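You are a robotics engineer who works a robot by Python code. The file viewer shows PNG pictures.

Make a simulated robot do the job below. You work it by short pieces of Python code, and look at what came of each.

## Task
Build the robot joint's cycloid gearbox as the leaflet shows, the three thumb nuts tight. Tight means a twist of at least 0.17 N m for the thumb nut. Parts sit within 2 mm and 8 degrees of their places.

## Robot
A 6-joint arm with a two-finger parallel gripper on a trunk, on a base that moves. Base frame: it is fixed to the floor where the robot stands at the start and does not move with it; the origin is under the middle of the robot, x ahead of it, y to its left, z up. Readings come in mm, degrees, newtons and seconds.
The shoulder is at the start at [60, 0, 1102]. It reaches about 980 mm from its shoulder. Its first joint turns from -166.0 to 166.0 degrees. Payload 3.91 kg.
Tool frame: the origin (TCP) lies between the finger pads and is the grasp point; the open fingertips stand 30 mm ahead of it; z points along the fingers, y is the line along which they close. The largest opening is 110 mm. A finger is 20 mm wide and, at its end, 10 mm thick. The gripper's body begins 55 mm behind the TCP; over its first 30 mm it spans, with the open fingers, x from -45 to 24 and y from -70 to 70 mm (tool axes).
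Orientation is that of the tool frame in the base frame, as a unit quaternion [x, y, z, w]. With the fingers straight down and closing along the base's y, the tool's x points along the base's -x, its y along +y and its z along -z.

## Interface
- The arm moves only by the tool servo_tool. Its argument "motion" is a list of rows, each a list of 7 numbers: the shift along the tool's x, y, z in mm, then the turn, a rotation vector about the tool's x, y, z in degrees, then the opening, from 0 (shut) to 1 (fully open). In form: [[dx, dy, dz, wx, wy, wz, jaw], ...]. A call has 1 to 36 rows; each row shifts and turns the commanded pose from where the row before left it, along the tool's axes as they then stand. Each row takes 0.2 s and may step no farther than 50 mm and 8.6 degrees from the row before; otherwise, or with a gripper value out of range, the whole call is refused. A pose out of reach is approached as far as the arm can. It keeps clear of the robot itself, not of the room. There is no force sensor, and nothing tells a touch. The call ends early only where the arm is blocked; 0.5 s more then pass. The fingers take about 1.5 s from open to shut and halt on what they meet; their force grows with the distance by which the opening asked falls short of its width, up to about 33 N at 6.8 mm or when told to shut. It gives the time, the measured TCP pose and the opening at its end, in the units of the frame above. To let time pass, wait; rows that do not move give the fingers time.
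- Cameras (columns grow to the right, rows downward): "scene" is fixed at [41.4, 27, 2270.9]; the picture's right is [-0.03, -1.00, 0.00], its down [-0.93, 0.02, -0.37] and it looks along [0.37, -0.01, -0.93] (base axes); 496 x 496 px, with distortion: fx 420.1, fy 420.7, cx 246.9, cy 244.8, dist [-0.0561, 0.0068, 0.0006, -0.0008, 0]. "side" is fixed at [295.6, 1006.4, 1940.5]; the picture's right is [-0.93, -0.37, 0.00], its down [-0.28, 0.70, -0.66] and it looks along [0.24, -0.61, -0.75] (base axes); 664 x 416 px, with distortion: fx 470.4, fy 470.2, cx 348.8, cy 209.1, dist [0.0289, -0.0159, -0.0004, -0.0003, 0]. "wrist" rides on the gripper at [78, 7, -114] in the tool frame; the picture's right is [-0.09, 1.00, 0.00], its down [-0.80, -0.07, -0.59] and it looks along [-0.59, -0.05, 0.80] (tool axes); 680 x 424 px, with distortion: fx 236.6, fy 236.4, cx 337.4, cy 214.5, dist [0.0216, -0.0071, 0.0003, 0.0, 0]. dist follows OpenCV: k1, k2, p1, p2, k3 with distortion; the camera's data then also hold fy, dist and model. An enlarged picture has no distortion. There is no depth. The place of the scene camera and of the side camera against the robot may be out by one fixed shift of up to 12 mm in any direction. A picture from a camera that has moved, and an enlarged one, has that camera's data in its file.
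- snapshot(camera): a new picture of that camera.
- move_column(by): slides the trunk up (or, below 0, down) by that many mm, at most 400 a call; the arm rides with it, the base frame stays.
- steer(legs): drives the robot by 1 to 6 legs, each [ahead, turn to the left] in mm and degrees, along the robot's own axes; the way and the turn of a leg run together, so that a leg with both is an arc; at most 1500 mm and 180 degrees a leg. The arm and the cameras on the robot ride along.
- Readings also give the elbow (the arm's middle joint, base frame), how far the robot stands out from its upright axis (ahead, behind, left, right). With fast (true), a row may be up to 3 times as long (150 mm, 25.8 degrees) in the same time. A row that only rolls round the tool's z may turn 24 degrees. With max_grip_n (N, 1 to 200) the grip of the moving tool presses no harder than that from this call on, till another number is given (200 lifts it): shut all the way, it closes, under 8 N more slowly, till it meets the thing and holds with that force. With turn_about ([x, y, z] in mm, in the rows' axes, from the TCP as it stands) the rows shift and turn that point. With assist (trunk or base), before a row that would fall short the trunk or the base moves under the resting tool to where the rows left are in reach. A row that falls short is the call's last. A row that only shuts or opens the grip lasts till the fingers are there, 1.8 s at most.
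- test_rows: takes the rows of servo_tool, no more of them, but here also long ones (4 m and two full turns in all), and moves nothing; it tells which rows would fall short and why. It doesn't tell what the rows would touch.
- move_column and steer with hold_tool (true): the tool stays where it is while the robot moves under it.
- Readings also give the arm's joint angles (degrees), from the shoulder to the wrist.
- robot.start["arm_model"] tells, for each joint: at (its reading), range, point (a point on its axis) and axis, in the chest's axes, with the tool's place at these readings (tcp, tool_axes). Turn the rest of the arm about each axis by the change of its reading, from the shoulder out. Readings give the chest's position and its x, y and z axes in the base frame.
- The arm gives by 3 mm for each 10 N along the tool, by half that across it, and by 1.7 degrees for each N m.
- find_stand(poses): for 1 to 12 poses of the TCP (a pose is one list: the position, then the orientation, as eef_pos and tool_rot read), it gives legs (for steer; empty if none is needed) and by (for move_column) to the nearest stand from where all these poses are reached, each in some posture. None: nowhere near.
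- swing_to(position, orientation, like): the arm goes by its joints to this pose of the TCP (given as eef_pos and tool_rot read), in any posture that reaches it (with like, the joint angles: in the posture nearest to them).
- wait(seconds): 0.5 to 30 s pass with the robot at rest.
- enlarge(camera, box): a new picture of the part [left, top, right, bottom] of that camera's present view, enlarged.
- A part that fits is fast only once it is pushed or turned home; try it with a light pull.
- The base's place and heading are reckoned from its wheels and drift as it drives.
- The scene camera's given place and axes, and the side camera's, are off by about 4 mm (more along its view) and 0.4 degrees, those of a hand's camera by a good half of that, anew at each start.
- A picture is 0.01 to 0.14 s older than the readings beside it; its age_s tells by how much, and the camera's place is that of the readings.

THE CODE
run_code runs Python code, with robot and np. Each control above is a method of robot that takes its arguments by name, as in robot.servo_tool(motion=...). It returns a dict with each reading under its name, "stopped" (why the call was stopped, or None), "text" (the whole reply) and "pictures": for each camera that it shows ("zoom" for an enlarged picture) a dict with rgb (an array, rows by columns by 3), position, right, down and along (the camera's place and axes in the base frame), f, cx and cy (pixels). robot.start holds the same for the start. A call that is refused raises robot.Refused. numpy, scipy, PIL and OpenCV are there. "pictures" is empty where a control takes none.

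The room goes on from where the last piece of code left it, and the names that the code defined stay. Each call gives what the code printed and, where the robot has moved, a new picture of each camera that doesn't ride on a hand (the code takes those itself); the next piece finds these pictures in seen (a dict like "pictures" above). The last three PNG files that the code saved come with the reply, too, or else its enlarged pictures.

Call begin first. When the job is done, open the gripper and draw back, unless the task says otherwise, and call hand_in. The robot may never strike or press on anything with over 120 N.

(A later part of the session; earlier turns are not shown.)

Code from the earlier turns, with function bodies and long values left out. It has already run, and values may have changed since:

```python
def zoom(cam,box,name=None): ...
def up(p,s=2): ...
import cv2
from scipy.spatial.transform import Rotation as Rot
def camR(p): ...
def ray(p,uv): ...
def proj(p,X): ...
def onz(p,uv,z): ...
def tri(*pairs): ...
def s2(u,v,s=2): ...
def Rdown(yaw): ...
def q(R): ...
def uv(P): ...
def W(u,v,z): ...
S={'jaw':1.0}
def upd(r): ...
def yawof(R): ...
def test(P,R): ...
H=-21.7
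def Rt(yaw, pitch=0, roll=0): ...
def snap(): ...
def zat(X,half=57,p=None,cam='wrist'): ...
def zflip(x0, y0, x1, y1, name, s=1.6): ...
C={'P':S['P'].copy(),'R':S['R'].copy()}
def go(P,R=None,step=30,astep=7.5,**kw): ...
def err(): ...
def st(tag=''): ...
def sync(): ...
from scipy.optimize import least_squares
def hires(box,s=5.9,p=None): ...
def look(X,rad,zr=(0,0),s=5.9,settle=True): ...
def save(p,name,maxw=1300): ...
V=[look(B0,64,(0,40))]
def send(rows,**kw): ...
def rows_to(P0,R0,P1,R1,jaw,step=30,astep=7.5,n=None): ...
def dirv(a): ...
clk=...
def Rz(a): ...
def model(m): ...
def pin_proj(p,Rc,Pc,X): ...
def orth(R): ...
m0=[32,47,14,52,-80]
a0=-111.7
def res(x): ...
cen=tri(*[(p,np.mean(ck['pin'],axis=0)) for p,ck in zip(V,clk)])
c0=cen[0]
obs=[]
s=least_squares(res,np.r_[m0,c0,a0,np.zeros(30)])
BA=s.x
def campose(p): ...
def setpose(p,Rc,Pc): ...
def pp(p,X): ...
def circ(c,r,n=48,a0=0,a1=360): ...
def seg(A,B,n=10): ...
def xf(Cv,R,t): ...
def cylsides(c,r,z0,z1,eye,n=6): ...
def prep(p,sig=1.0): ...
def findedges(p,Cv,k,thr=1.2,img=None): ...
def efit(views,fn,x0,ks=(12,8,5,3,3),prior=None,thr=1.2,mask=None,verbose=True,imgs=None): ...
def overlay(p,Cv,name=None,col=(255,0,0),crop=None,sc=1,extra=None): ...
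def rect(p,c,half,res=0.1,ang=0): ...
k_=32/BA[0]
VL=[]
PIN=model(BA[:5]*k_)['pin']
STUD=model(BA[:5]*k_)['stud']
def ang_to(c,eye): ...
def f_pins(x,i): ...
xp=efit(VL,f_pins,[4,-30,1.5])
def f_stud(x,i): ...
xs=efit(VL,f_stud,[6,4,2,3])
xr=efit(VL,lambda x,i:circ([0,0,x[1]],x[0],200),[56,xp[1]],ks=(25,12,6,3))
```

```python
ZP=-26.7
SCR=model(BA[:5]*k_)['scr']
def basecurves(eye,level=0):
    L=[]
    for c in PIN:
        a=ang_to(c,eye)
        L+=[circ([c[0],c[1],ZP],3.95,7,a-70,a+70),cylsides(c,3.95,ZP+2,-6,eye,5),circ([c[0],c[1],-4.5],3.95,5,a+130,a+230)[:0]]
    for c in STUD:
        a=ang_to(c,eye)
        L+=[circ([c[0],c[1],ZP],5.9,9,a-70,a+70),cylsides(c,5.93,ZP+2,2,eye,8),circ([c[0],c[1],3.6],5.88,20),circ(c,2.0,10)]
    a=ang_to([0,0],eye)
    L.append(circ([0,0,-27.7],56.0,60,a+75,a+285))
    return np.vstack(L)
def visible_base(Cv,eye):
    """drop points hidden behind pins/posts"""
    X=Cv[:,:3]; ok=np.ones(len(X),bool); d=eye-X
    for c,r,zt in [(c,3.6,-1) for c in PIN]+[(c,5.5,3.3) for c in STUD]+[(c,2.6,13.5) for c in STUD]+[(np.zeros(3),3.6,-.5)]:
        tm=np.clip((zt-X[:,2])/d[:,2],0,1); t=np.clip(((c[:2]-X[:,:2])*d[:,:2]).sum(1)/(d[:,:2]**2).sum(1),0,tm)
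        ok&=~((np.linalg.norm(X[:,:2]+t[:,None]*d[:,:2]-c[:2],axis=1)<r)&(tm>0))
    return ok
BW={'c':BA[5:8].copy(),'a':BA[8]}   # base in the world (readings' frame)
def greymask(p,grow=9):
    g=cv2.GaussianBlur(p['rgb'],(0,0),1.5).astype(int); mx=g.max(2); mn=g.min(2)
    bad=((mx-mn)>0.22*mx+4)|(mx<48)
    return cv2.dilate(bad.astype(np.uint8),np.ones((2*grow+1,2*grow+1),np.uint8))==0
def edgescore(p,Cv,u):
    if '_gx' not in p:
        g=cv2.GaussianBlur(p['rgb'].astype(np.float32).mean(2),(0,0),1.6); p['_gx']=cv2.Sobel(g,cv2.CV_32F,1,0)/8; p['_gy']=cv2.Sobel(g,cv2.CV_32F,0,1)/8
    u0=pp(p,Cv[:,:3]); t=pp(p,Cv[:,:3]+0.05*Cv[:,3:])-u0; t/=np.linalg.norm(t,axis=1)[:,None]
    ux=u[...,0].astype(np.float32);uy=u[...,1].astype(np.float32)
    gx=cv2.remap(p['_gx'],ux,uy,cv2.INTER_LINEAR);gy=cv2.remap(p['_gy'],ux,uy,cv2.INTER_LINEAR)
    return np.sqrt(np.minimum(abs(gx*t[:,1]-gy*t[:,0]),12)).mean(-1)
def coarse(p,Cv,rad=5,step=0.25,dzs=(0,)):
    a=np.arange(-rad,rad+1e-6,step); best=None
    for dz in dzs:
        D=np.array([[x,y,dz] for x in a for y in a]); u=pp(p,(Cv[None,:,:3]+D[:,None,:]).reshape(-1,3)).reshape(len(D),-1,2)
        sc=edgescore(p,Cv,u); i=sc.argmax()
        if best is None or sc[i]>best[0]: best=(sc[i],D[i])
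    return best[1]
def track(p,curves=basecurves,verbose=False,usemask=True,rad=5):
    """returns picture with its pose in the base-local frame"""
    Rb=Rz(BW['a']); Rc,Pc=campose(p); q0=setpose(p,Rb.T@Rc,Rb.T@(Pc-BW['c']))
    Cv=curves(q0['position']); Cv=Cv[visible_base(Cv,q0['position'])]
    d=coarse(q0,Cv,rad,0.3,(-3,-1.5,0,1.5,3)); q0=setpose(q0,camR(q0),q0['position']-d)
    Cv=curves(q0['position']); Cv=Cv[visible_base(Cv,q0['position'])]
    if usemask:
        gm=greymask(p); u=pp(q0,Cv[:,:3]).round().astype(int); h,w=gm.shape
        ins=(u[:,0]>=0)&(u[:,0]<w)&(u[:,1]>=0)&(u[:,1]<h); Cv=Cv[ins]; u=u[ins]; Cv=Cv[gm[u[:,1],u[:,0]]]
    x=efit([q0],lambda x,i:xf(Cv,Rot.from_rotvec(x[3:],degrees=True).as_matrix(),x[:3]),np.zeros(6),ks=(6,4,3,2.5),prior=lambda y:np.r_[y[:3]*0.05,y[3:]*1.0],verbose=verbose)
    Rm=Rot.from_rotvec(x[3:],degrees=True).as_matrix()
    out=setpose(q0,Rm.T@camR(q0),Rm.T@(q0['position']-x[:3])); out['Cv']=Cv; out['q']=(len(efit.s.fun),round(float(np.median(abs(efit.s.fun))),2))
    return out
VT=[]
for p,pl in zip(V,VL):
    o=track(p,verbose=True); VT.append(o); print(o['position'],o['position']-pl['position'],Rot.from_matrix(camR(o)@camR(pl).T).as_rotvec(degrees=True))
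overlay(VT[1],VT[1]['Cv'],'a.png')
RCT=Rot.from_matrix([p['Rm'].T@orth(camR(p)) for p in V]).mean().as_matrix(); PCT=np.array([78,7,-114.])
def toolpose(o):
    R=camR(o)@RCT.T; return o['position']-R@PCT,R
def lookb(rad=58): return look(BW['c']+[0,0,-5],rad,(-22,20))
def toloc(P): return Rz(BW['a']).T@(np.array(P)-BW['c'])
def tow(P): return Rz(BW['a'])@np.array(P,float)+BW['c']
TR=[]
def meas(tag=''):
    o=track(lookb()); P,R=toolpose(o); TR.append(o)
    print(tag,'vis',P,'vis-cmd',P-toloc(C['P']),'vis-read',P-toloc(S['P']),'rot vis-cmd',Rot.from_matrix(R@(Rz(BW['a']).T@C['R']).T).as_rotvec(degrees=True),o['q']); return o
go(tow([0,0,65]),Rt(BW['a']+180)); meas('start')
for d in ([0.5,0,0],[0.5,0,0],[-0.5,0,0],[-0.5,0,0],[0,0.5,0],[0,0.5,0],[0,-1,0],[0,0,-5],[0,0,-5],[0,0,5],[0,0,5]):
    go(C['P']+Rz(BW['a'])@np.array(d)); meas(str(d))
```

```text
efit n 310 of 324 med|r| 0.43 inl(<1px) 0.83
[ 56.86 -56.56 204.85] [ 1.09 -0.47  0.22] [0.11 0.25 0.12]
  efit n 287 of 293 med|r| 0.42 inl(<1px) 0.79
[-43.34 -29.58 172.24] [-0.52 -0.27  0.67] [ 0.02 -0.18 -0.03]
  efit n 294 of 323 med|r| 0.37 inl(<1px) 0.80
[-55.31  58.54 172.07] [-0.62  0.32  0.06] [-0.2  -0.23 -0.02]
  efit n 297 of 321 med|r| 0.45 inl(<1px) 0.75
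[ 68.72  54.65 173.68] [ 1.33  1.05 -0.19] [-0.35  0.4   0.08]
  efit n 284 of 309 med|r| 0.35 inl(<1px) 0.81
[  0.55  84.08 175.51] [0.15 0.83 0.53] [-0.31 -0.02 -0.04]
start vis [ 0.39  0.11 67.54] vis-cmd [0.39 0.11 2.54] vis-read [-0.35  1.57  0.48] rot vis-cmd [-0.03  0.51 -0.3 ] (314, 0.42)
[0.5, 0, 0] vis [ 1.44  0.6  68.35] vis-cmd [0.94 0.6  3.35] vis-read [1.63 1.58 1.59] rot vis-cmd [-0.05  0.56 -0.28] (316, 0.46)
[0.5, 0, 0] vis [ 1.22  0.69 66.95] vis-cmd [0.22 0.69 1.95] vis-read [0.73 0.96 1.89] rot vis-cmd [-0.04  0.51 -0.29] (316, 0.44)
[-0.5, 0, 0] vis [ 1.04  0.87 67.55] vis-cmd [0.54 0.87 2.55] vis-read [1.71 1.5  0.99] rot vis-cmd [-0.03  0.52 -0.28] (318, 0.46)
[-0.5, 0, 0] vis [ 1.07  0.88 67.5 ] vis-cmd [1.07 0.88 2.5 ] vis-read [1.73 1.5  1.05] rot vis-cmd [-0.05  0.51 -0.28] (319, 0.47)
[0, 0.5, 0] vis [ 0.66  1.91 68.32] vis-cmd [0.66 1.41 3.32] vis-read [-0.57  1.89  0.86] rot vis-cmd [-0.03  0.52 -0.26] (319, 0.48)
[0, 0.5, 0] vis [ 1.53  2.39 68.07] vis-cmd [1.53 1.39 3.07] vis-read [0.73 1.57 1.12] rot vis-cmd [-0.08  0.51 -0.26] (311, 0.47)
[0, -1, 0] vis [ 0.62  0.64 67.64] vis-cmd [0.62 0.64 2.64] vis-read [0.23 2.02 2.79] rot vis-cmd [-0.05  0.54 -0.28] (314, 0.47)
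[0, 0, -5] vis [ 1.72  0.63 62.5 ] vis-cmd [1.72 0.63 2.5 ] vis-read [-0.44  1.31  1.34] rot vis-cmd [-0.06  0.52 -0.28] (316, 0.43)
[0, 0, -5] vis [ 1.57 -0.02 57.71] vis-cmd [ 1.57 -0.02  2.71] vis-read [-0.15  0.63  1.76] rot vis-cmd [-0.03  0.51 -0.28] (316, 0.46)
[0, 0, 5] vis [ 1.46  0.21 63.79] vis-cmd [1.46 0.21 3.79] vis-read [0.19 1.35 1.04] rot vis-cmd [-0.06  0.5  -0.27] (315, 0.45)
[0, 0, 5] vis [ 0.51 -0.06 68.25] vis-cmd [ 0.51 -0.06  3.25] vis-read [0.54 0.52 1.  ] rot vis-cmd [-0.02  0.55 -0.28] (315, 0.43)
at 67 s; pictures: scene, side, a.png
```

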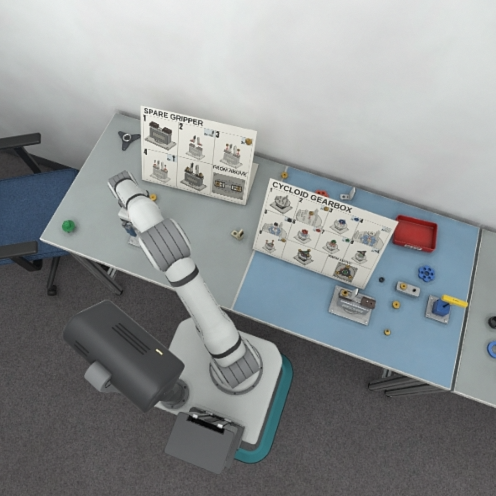

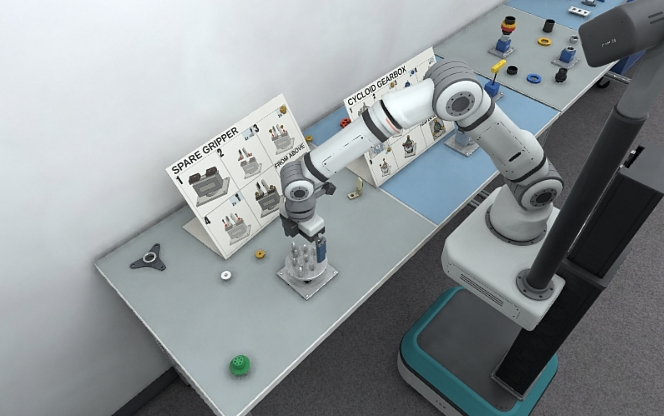

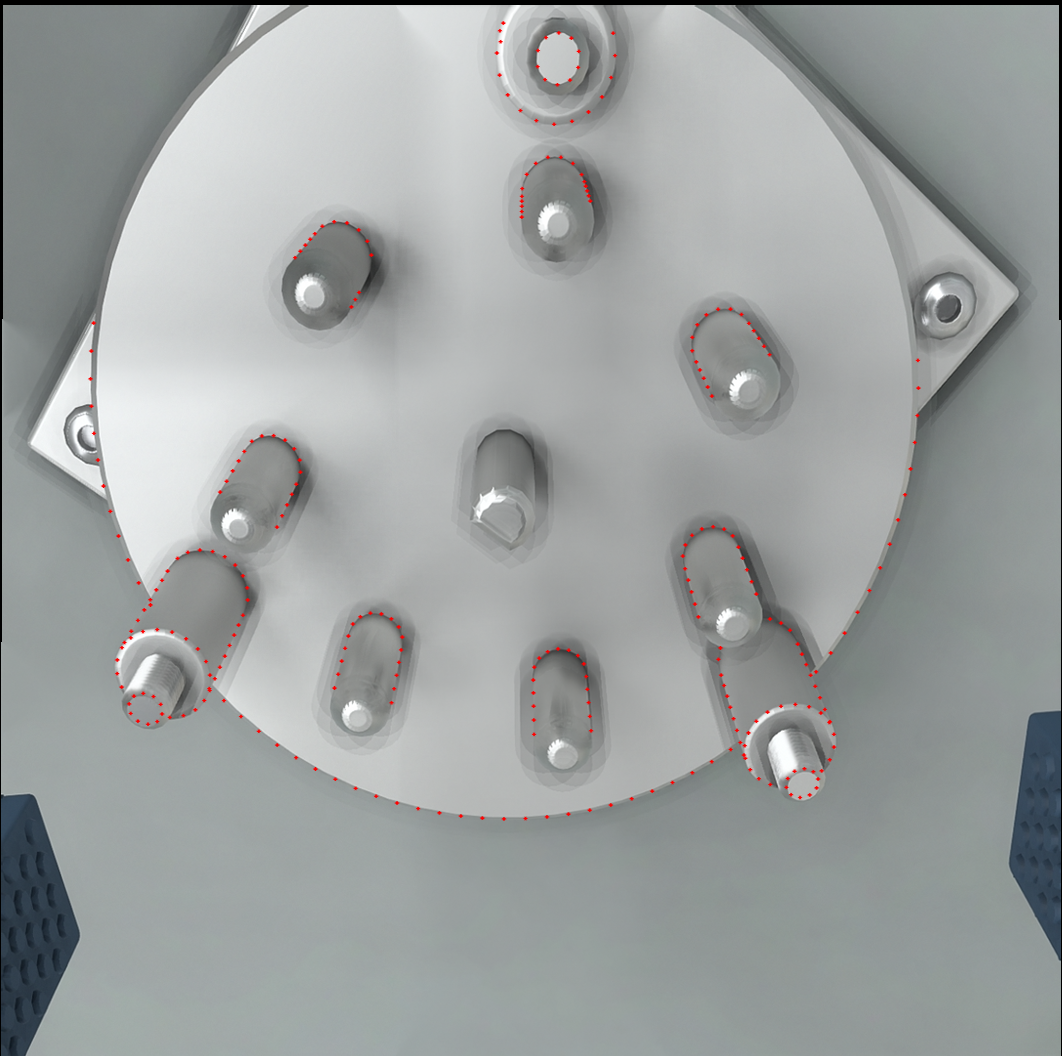

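```python
n0=len(TR)
for yaw,z,dx in [(150,65,0),(110,65,0),(70,65,0),(30,65,0),(-10,65,0),(-50,65,0),(-90,65,0),(-125,65,0),(-60,100,0),(0,100,0),(60,100,0),(120,100,0)]:
    go(tow([0,0,z]),Rt(yaw)); meas(str((yaw,z)))
```

```text
(150, 65) vis [-1.55 -0.78 67.12] vis-cmd [-1.55 -0.78  2.12] vis-read [-1.74  0.9   0.86] rot vis-cmd [-0.43  0.2  -0.21] (295, 0.34)
(110, 65) vis [ 0.04  1.04 67.61] vis-cmd [0.04 1.04 2.61] vis-read [-1.69  2.54  0.86] rot vis-cmd [-0.3   0.6  -0.05] (304, 0.45)
(70, 65) vis [ 0.41  0.27 67.32] vis-cmd [0.41 0.27 2.32] vis-read [-1.1   2.29  1.06] rot vis-cmd [0.18 0.51 0.01] (313, 0.44)
(30, 65) vis [ 1.8  -0.24 67.46] vis-cmd [ 1.8  -0.24  2.46] vis-read [-0.13  0.95  0.5 ] rot vis-cmd [0.4  0.27 0.01] (328, 0.43)
(-10, 65) vis [ 1.81 -1.54 68.22] vis-cmd [ 1.81 -1.54  3.22] vis-read [0.84 0.47 3.17] rot vis-cmd [ 0.21  0.34 -0.  ] (316, 0.41)
(-50, 65) vis [ 0.67 -1.56 67.3 ] vis-cmd [ 0.67 -1.56  2.3 ] vis-read [ 0.22 -0.85  1.14] rot vis-cmd [ 0.4  -0.21 -0.04] (319, 0.46)
(-90, 65) vis [-0.31 -1.92 67.48] vis-cmd [-0.31 -1.92  2.48] vis-read [-0.52 -1.    1.23] rot vis-cmd [ 0.16 -0.41 -0.01] (317, 0.41)
(-125, 65) vis [-0.72 -1.73 68.76] vis-cmd [-0.72 -1.73  3.76] vis-read [-1.11  0.73  0.41] rot vis-cmd [-0.2  -0.01 -0.19] (306, 0.45)
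(-60, 100) vis [  0.37  -0.83 103.78] vis-cmd [ 0.37 -0.83  3.78] vis-read [-0.12 -0.02  1.12] rot vis-cmd [-0.02 -0.01 -0.22] (323, 0.41)
(0, 100) vis [  0.98  -1.23 102.84] vis-cmd [ 0.98 -1.23  2.84] vis-read [ 1.25 -0.44 -0.12] rot vis-cmd [ 0.17  0.21 -0.45] (326, 0.45)
(60, 100) vis [  1.75   0.48 103.18] vis-cmd [1.75 0.48 3.18] vis-read [-0.22  1.77  1.42] rot vis-cmd [-0.02  0.65 -0.15] (328, 0.45)
(120, 100) vis [  0.59   1.19 103.57] vis-cmd [0.59 1.19 3.57] vis-read [-1.2   2.56  1.42] rot vis-cmd [-0.52  0.71 -0.13] (317, 0.42)
at 94 s; pictures: scene, side, 339_zoom.png, 340_zoom.png, 341_zoom.png
```

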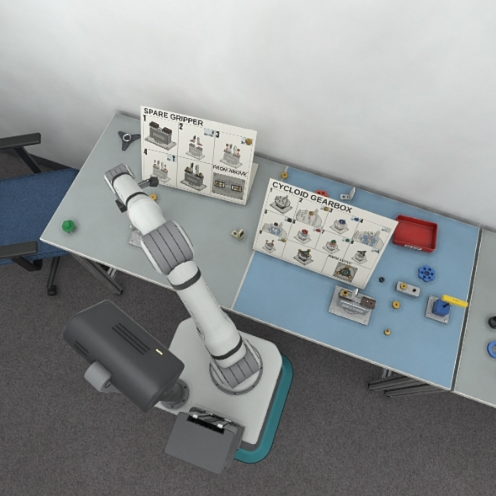

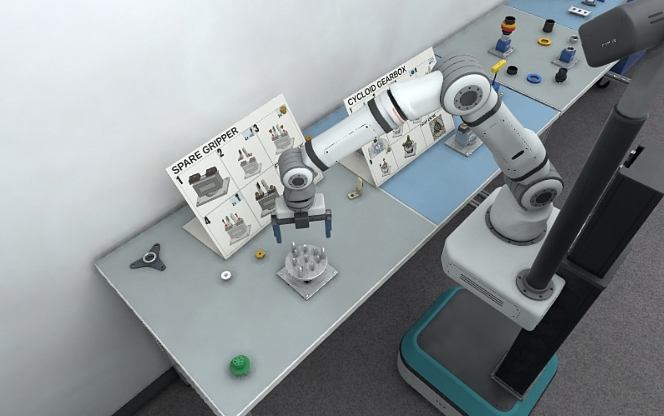

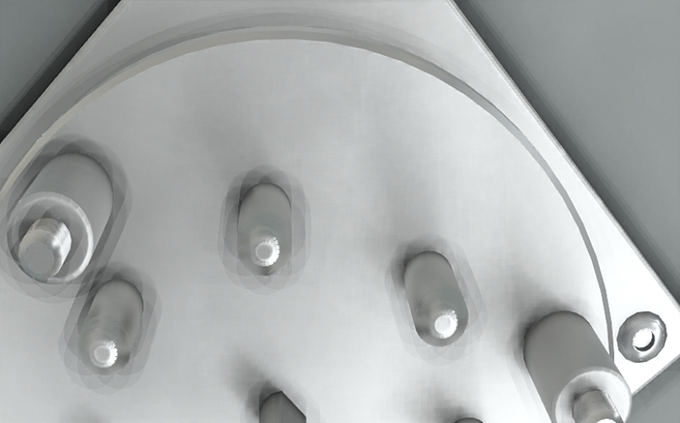

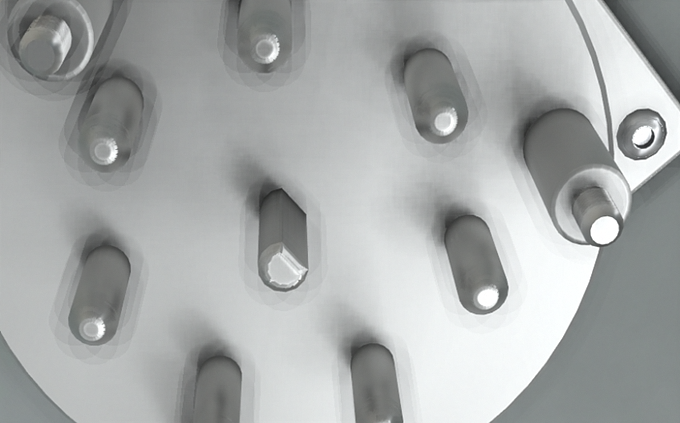

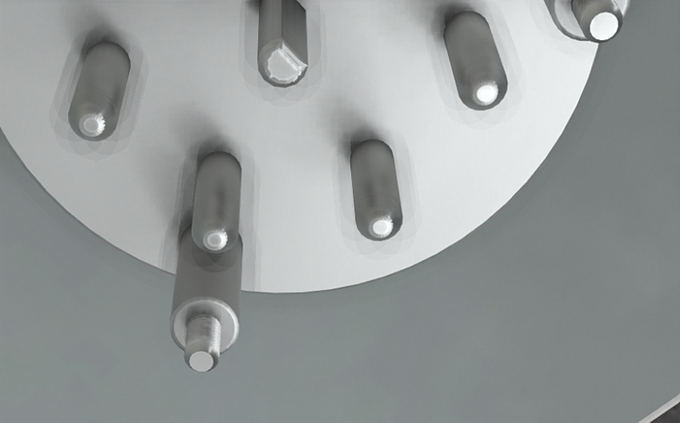

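```python
MN=['zp','rp','rpost','zsh','rsh','ztip','rtip','zrim','rrim','Rs','rpt','zcone']
MP=np.array([-26.7,3.95,5.92,3.6,5.88,14.1,2.0,-27.7,56,46.97,1.4,-4.0])
def bcurves(eye,m):
    zp,rp,rpost,zsh,rsh,ztip,rtip,zrim,rrim,Rs,rpt,zcone=m; L=[]
    for c in PIN:
        a=ang_to(c,eye)
        L+=[circ([c[0],c[1],zp],rp,7,a-70,a+70),cylsides(c,rp,-24.7,-6,eye,5),circ([c[0],c[1],0],rpt,8)]
    for b in (90,210,330):
        c=Rs*dirv(b); a=ang_to(c,eye)
        L+=[circ([c[0],c[1],zp],rpost,9,a-70,a+70),cylsides(c,rpost,-24.7,2,eye,8),circ([c[0],c[1],zsh],rsh,13,a-100,a+100),circ([c[0],c[1],ztip],rtip,12)]
    a=ang_to([0,0],eye)
    L.append(circ([0,0,zrim],rrim,50,a+110,a+250))
    return np.vstack(L)
VS=[TR[0]]+TR[n0:]+[VT[0],VT[3],VT[4]]
def joint(VS,MP):
    n=len(VS); eyes=[p['position'] for p in VS]
    vis=[visible_base(bcurves(e,MP),e) for e in eyes]
    x=np.r_[MP,np.zeros(6*n)]; nm=len(MP)
    def cur(x,i):
        d=x[nm+6*i:nm+6*i+6]; return xf(bcurves(eyes[i],x[:nm])[vis[i]],Rot.from_rotvec(d[3:],degrees=True).as_matrix(),d[:3])
    for k in (4,3,2.5,2,2):
        T=[findedges(p,cur(x,i),k) for i,p in enumerate(VS)]
        ri=lambda y,i:(((pp(VS[i],cur(y,i)[:,:3])-T[i][0])*T[i][1]).sum(1))[T[i][2]]
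        for it in range(2):
            A=np.zeros((len(x),len(x)));b=np.zeros(len(x)); allr=[]
            for i in range(n):
                r0=ri(x,i); idx=list(range(nm))+list(range(nm+6*i,nm+6*i+6)); J=[]
                for j in idx:
                    y=x.copy(); y[j]+=1e-3; J.append((ri(y,i)-r0)/1e-3)
                J=np.array(J).T; w=1/(1+(r0/0.7)**2); A[np.ix_(idx,idx)]+=J.T@(J*w[:,None]); b[idx]+=J.T@(w*r0); allr+=list(r0)
            x-=np.linalg.solve(A+1e-2*np.eye(len(x)),b)
        print(k,np.median(np.abs(allr)),dict(zip(MN,x[:nm].round(2).tolist())))
    out=[]
    for i,p in enumerate(VS):
        d=x[nm+6*i:nm+6*i+6]; Rm=Rot.from_rotvec(d[3:],degrees=True).as_matrix(); out.append(setpose(p,Rm.T@camR(p),Rm.T@(p['position']-d[:3])))
    return x[:nm],out
MP,VS=joint(VS,MP)
def he(x,key):
    Rct=Rot.from_rotvec(x[:3],degrees=True).as_matrix()@RCT; Pct=np.r_[x[3:5],-114]; Rb=Rot.from_rotvec(x[5:8],degrees=True).as_matrix()@Rz(BW['a']); o=[]
    for p in (VS if key=='m' else VS[:13]):
        R=camR(p)@Rct.T; P=x[11]*p['position']-R@Pct
        o+=list((Rb@P+x[8:11]-p['P'+key])/0.6)+list(Rot.from_matrix(Rb@R@p['R'+key].T).as_rotvec(degrees=True)/0.12)
    return np.r_[o,x[2]/0.3]
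for key in 'mc':
    s=least_squares(he,np.r_[0,0,0,78,7,0,0,0,BW['c'],1],args=(key,)); cov=np.linalg.inv(s.jac.T@s.jac)
    print(key,s.x,'scale %.4f'%s.x[11],'\n  sd',np.sqrt(np.diag(cov))); R_=s.fun[:-1].reshape(-1,6)*[.6,.6,.6,.12,.12,.12]; print(R_.std(0)); 
    if key=='c': print(R_)
    globals()['HE'+key]=s.x
overlay(VS[3],bcurves(VS[3]['position'],MP),'a.png')
```

```text
4 0.4179012500314012 {'zp': -26.72, 'rp': 3.98, 'rpost': 5.96, 'zsh': 3.53, 'rsh': 5.94, 'ztip': 14.52, 'rtip': 1.98, 'zrim': -27.04, 'rrim': 55.26, 'Rs': 46.99, 'rpt': 1.34, 'zcone': -4.0}
3 0.23411828658309045 {'zp': -27.02, 'rp': 3.98, 'rpost': 5.97, 'zsh': 3.28, 'rsh': 5.95, 'ztip': 14.54, 'rtip': 1.96, 'zrim': -26.9, 'rrim': 54.96, 'Rs': 46.99, 'rpt': 1.25, 'zcone': -4.0}
2.5 0.1974921488550634 {'zp': -27.31, 'rp': 3.98, 'rpost': 5.97, 'zsh': 2.99, 'rsh': 5.95, 'ztip': 14.29, 'rtip': 1.95, 'zrim': -27.21, 'rrim': 54.97, 'Rs': 46.99, 'rpt': 1.18, 'zcone': -4.0}
2 0.1819778031987379 {'zp': -27.39, 'rp': 3.98, 'rpost': 5.97, 'zsh': 2.91, 'rsh': 5.95, 'ztip': 14.22, 'rtip': 1.95, 'zrim': -27.31, 'rrim': 54.98, 'Rs': 46.99, 'rpt': 1.17, 'zcone': -4.0}
2 0.18089289587096463 {'zp': -27.4, 'rp': 3.98, 'rpost': 5.97, 'zsh': 2.89, 'rsh': 5.95, 'ztip': 14.2, 'rtip': 1.95, 'zrim': -27.32, 'rrim': 54.97, 'Rs': 46.99, 'rpt': 1.16, 'zcone': -4.0}
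m [  0.11  -0.04  -0.03  78.47   5.85  -0.02   0.01   0.05 656.56 383.15 939.7    1.  ] scale 1.0030 
  sd [0.03 0.03 0.3  0.72 0.45 0.03 0.03 0.3  0.16 0.16 1.7  0.01]
[0.54 0.41 0.68 0.06 0.06 0.06]
c [  0.05  -0.1    0.    76.65   5.85  -0.17   0.01   0.13 658.07 383.28 943.07   0.98] scale 0.9766 
  sd [0.03 0.03 0.3  0.81 0.45 0.03 0.03 0.3  0.18 0.18 1.94 0.01]
[0.43 0.42 0.43 0.14 0.1  0.13]
[[-0.11  0.4  -0.11 -0.01  0.07 -0.18]
 [-0.54  0.94 -0.59 -0.09  0.06 -0.07]
 [ 0.37 -0.2   0.04  0.01 -0.01  0.07]
 [ 0.04  0.3  -0.29 -0.1  -0.11  0.13]
 [-0.22 -0.48 -0.04 -0.23 -0.11  0.17]
 [-0.83 -0.15  0.46  0.08 -0.13  0.12]
 [ 0.19 -0.08 -0.23 -0.13 -0.1   0.1 ]
 [ 0.12  0.15 -0.13 -0.23 -0.02  0.12]
 [-0.22  0.    1.12  0.16 -0.12 -0.02]
 [ 1.03 -0.28  0.35  0.2   0.15 -0.1 ]
 [ 0.04  0.44 -0.48  0.06  0.18 -0.31]
 [-0.01 -0.54 -0.27  0.1   0.05 -0.01]
 [ 0.13 -0.5   0.17  0.14  0.06 -0.03]]
at 94 s; pictures: a.png
```

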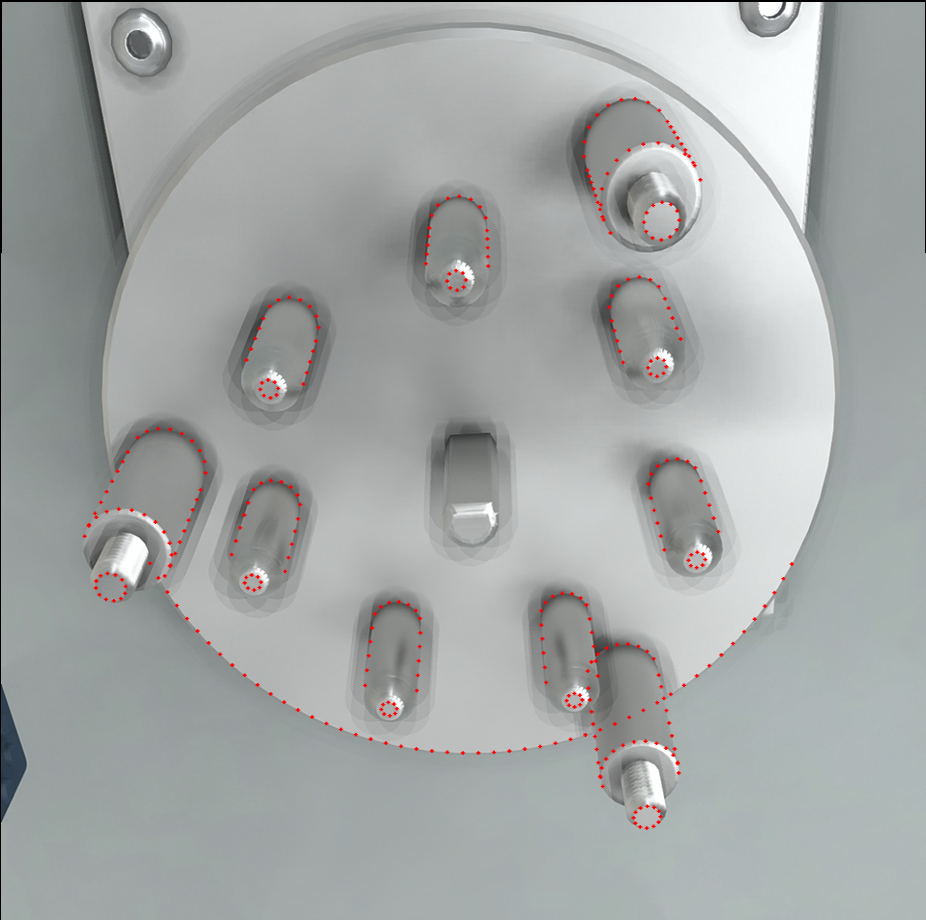

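```python
RCT=Rot.from_rotvec(HEm[:3],degrees=True).as_matrix()@RCT; PCT=np.array([78.3,5.85,-114.]); BW['c']=HEm[8:11].copy()+[0,0,0.5]; BW['a']+=0.05
ZP=-27.4
def basecurves(eye): return bcurves(eye,MP)
def intool(p): return setpose(p,RCT,PCT)
def jaw(w,force=None):
    kw={} if force is None else dict(max_grip_n=force)
    r=send([[0,0,0,0,0,0,float(np.clip(w/110,0,1))]],**kw); upd(robot.wait(seconds=0.5)); return S['w']
go(W(420,400,1000),Rt(10)); 
F1=intool(hires([200,145,480,260])); 
print(jaw(30)); F2=intool(hires([280,145,400,260]))
print(jaw(0)); F3=intool(hires([280,145,400,260]))
def tipc(w): 
    return np.vstack([np.vstack([seg([-10,s*w/2,30],[10,s*w/2,30],11),seg([10,s*w/2,30],[10,s*w/2,0],7),seg([10,s*w/2,30],[10,s*(w/2+10),30],6)]) for s in (1,-1)])
overlay(F1,tipc(109.8),'a.png'); save(np.hstack([overlay(F2,tipc(F2['w'])),overlay(F3,tipc(F3['w']))]),'b.png',1500)
up(zat(C['P'],45,cam='side'),1.5).save('c.png')
```

```text
30.4
0.0
at 101 s; pictures: scene, side, a.png, b.png, c.png
```

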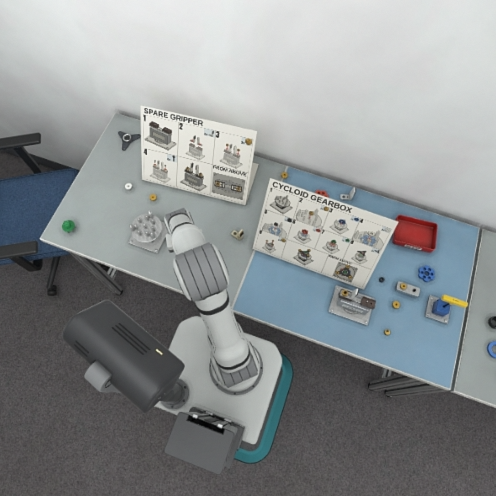

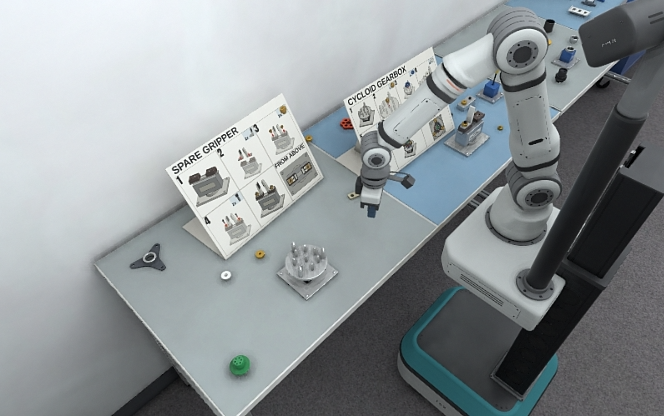

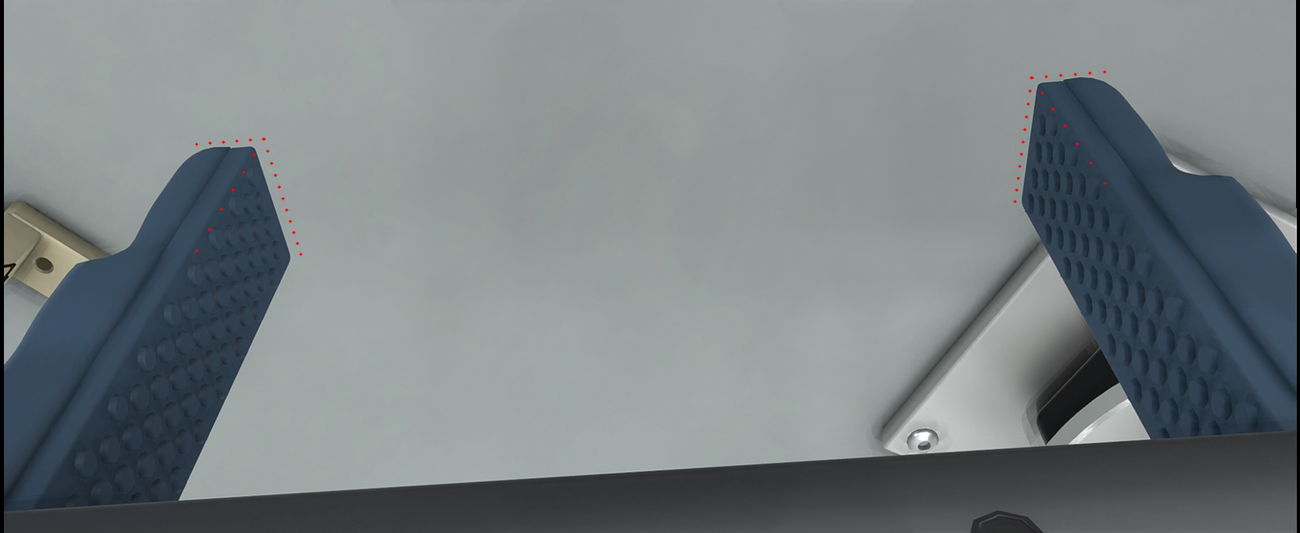

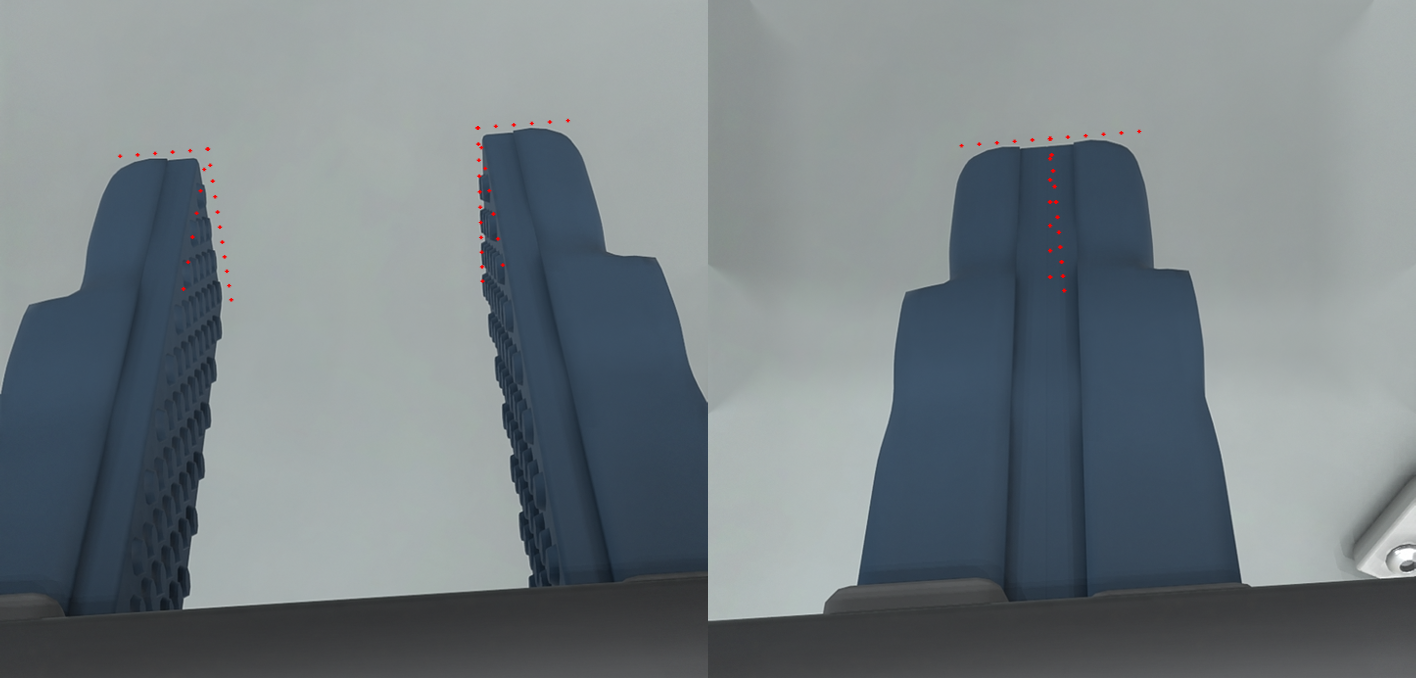

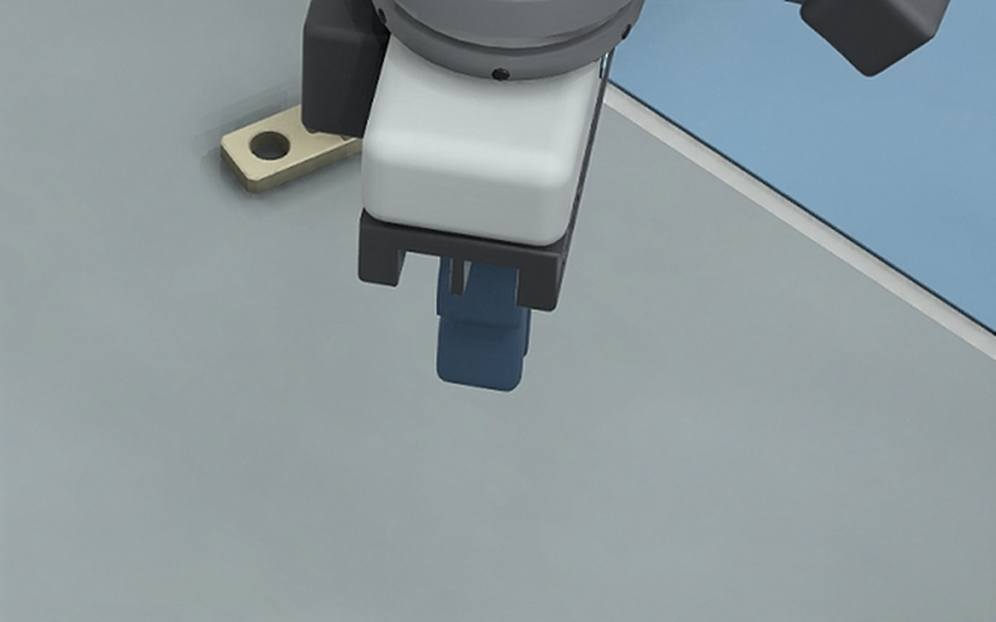

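```python
def wsnap(name=None):
    upd(robot.wait(seconds=0.5)); p=snap()
    if name: up(p,2).save(name)
    return p
S['jaw']=1.0
go(W(400,200,1120),Rt(H)); pA=wsnap('a.png'); st()
go(W(430,-150,1140),Rt(H-20)); go(W(500,-350,1110),Rt(H-30)); pB=wsnap('b.png'); st()
go(W(580,-370,1110),Rt(H-10)); pC=wsnap('c.png'); st()
```

```text
C [445.6, 37.93, 1120.0] uv [397.0, 198.0, 1118.0] yaw -21.70 err [-3.1, -0.5, -1.8] [0.13, 0.09, -0.09] w 109.8 j [-14.7, -12.1, 0.0, 136.5, 0.2, 55.7, 15.4] 
 C [335.15, -510.07, 1110.0] uv [495.0, -351.0, 1109.0] yaw -51.70 err [-5.1, 1.0, -0.9] [0.21, -0.1, -0.25] w 109.8 j [53.1, 32.1, 0.0, 80.4, 0.2, 67.9, -22.3] 
 C [402.09, -558.23, 1110.0] uv [576.0, -369.0, 1107.0] yaw -31.70 err [-3.4, 2.1, -2.7] [0.17, 0.19, -0.46] w 109.8 j [48.7, 43.0, 0.0, 61.5, 0.0, 75.8, -37.7]
at 110 s; pictures: scene, side, a.png, b.png, c.png
```

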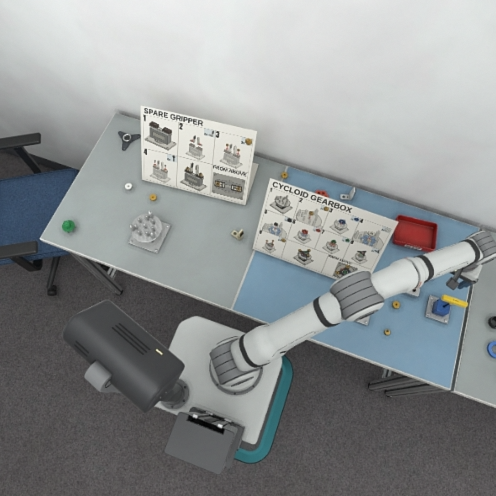

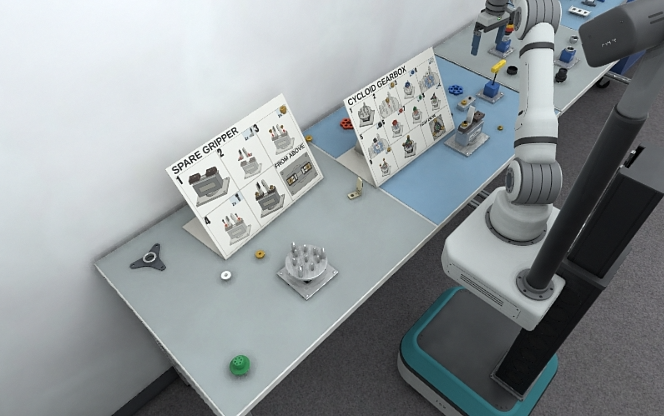

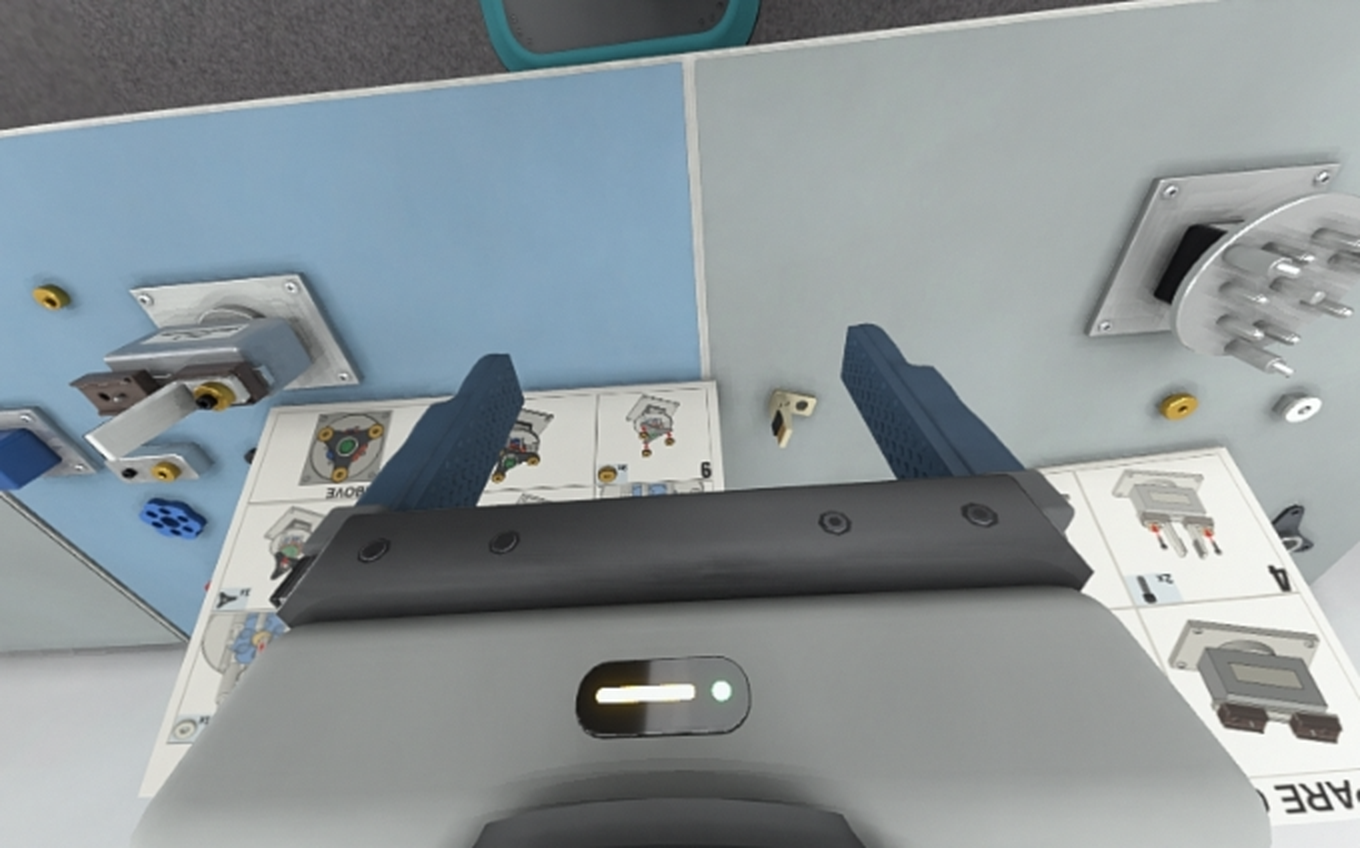

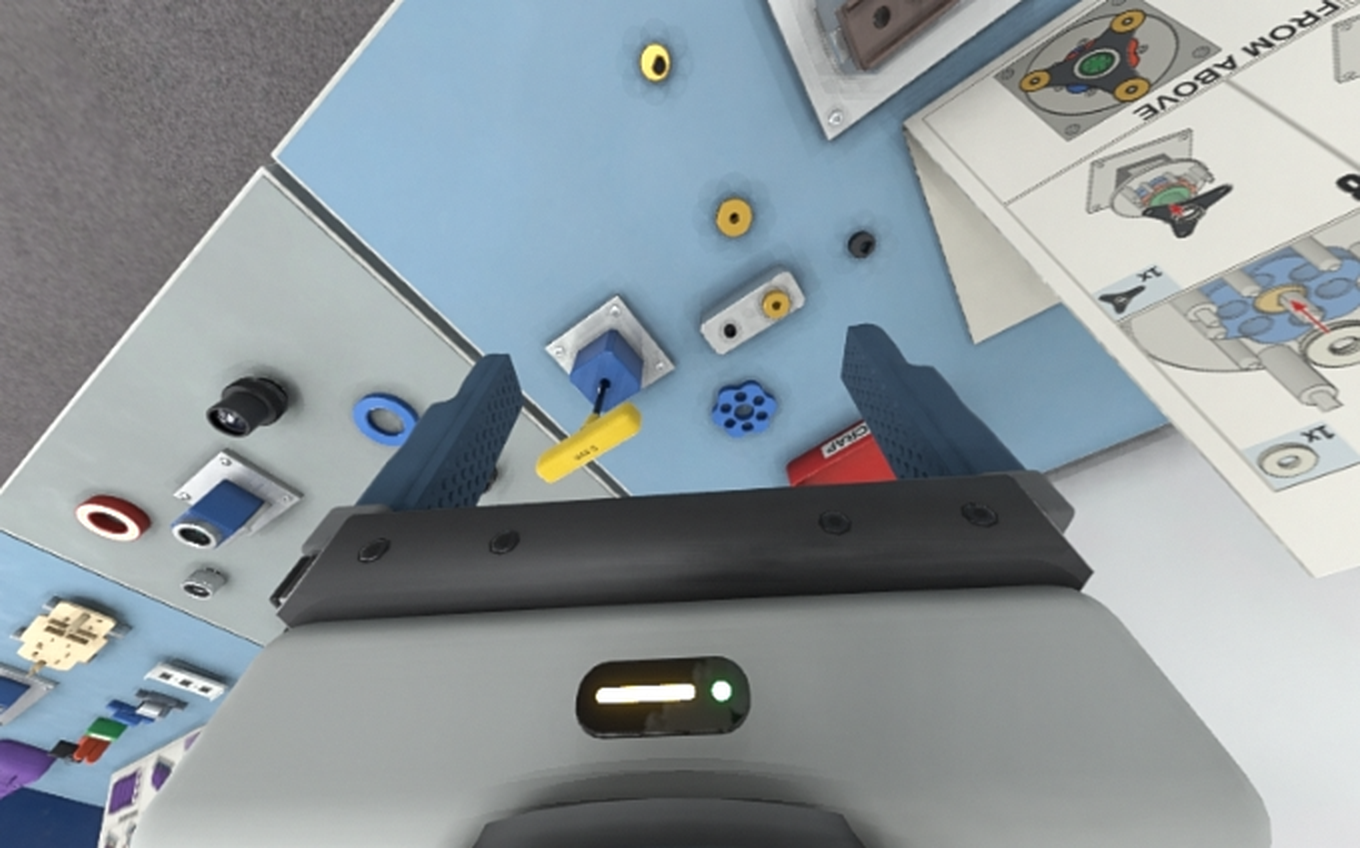

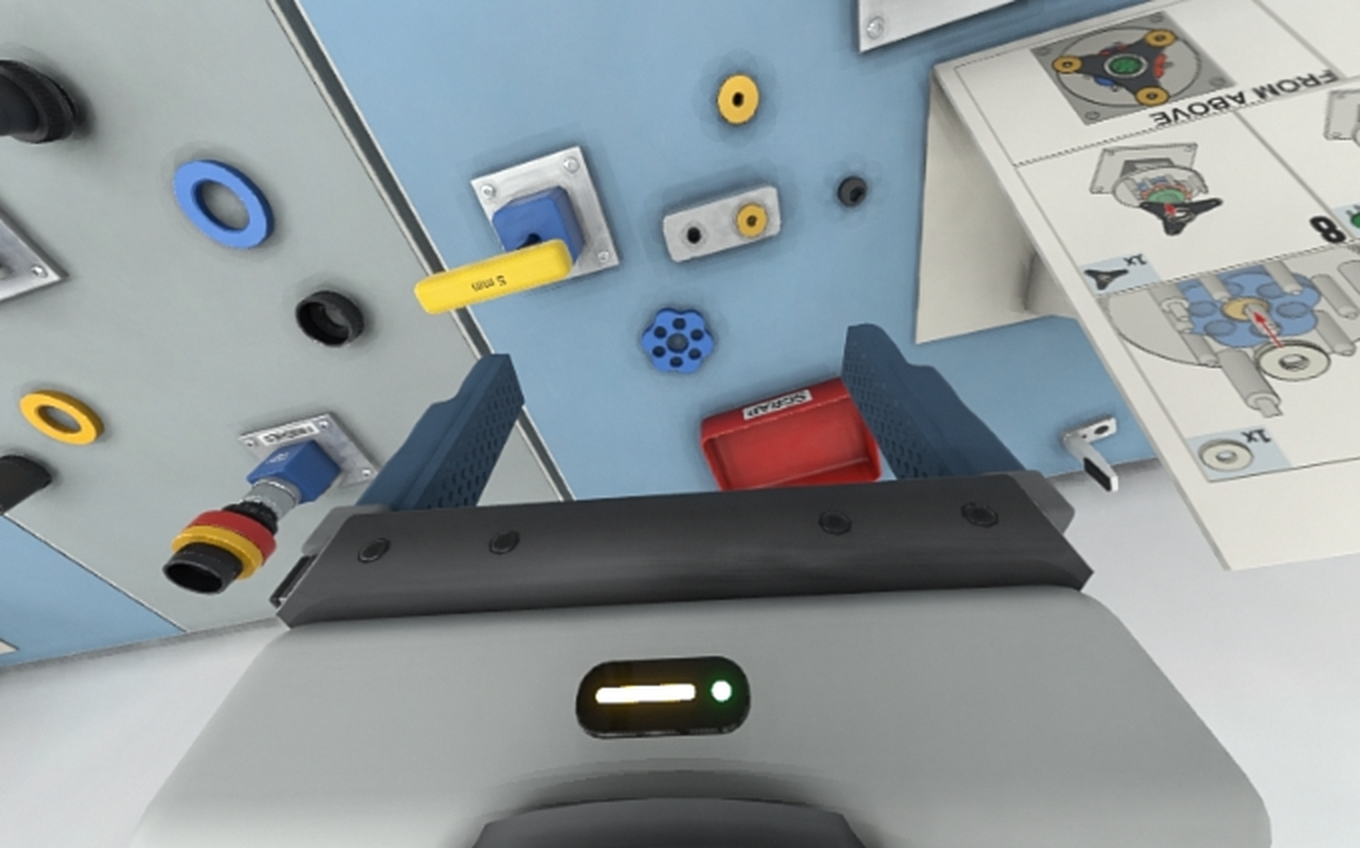

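```python
def T(name,*prs):
    X,e=tri(*[(p,s2(*u)) for p,u in prs]); print(name,X,'uv',uv(X),e); return X
O={}
O['brass']=T('brass',(pA,(52,296)),(pB,(655,64)))
O['blue']=T('blue',(pA,(172,519)),(pB,(744,411)),(pC,(678,343)))
O['nutC']=T('nutC',(pB,(734,218)),(pC,(738,99)))
O['black']=T('black',(pB,(862,246)),(pC,(852,192)))
T('bush',(pA,(166,472)),(pB,(776,305)),(pC,(751,220)))
T('key L',(pB,(636,418)),(pC,(569,258))); T('key R',(pB,(543,471)),(pC,(423,297)))
T('leaf BR',(pA,(273,408)),(pB,(903,126)),(pC,(934,66))); T('leaf TR',(pA,(139,797)),(pB,(1313,576)),(pC,(1230,569)))
T('leaf foot',(pB,(975,343)),(pC,(918,342)))
T('grip plate',(pB,(831,139)),(pC,(861,52)))
T('grip jaw',(pA,(111,396)),(pB,(882,15)))
for n,p,u in [('edge',pA,(20,130)),('edge',pA,(688,53)),('edge',pA,(1200,2)),('corner',pB,(272,155)),('leafBL',pA,(716,381)),('finger',pA,(802,405)),('back',pC,(1140,462)),('G BL',pA,(1226,448))]:
    print(n,uv(onz(p,s2(*u),853)))
print(uv(np.r_[S['r']['robot x, y, heading'][:2],0]),uv(BW['c']))
```

```text
brass [ 275.73 -443.    852.95] uv [ 419.99 -309.65  852.95] [0.65, 0.65]
blue [ 479.78 -615.2   855.79] uv [ 673.25 -394.2   855.79] [1.69, 1.57, 0.98]
nutC [ 367.2  -484.8   870.98] uv [ 520.43 -314.67  870.98] [0.18, 0.18]
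black [ 458.27 -450.23  865.83] uv [ 592.27 -248.88  865.83] [0.11, 0.11]
bush [ 429.49 -515.    876.4 ] uv [ 589.47 -319.7   876.4 ] [0.57, 1.48, 1.03]
key L [ 359.78 -591.44  991.44] uv [ 552.97 -416.5   991.44] [1.02, 1.02]
key R [ 330.48 -666.22  985.84] uv [ 553.39 -496.81  985.84] [0.27, 0.27]
leaf BR [ 428.52 -380.65  854.64] uv [ 538.9  -195.23  854.64] [0.47, 2.0, 1.75]
leaf TR [ 566.47 -438.81 1115.07] uv [ 688.57 -198.27 1115.07] [0.27, 0.95, 0.85]
leaf foot [ 593.02 -454.85  867.64] uv [ 719.17 -203.35  867.64] [0.18, 0.18]
grip plate [ 393.29 -413.57  860.86] uv [ 518.34 -238.84  860.86] [0.2, 0.2]
grip jaw [ 357.09 -372.57  938.55] uv [ 469.54 -214.14  938.55] [0.47, 0.47]
edge [ 310.1  -234.01  853.  ]
edge [309.26 216.71 853.  ]
edge [313.22 520.64 853.  ]
corner [ 311.4  -549.49  853.  ]
leafBL [547.01 225.28 853.  ]
finger [580.99 306.23 853.  ]
back [925.69  20.22 853.  ]
G BL [671.7  733.87 853.  ]
[ 72.62 122.86   0.  ] [468.36 598.75 940.2 ]
at 110 s; pictures: none, as the robot has not moved
```

```python
go(W(450,-300,1130),Rt(H-30)); go(W(400,-100,1130),Rt(H-30))
r=upd(robot.steer(legs=[[30,0]])); print(r['text']); sync()
print(uv(np.r_[S['r']['robot x, y, heading'][:2],0]))
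go(W(400,-330,1100),Rt(H-20)); st()
go(W(420,-312,1000),Rt(H-20)); st()
pb=look(O['brass'],25,(0,12)); save(pb,'a.png'); wsnap('b.png')
```

```text
time: 114.9
eef_pos: [356.3, -248.2, 1130.7]
tool_rot: [0.435, 0.9, 0.001, 0.002]
width: 109.8
joint angles: [40.8, -3.1, 0.0, 125.8, 0.2, 57.2, -10.2]
elbow: [196.6, 44.9, 1502.8]
trunk travel left (down, up): [-528.0, 82.0]
robot x, y, heading: [135.3, 83.0, -21.0]
stands out: [381.0, 260.0, 263.0, 293.0]
chest position: [135.9, 79.3, 1103.2]
chest axes: [[0.9336, -0.3582, 0.0004], [0.3582, 0.9336, 0.0], [-0.0004, 0.0002, 1.0]]
[ 95.02 127.14   0.  ]
 C [249.64, -454.51, 1100.0] uv [402.0, -327.0, 1100.0] yaw -41.70 err [3.3, 2.1, 0.1] [0.04, 0.11, -0.14] w 109.8 j [62.3, 20.8, 0.0, 100.2, -0.1, 59.0, -41.4] 
 C [274.87, -445.18, 1000.0] uv [420.0, -315.0, 1000.0] yaw -41.70 err [-1.2, -2.3, -0.4] [-0.03, 0.25, -0.14] w 109.8 j [59.8, 28.0, 0.0, 106.7, -0.2, 45.2, -38.8]
at 119 s; pictures: scene, side, a.png, b.png
```

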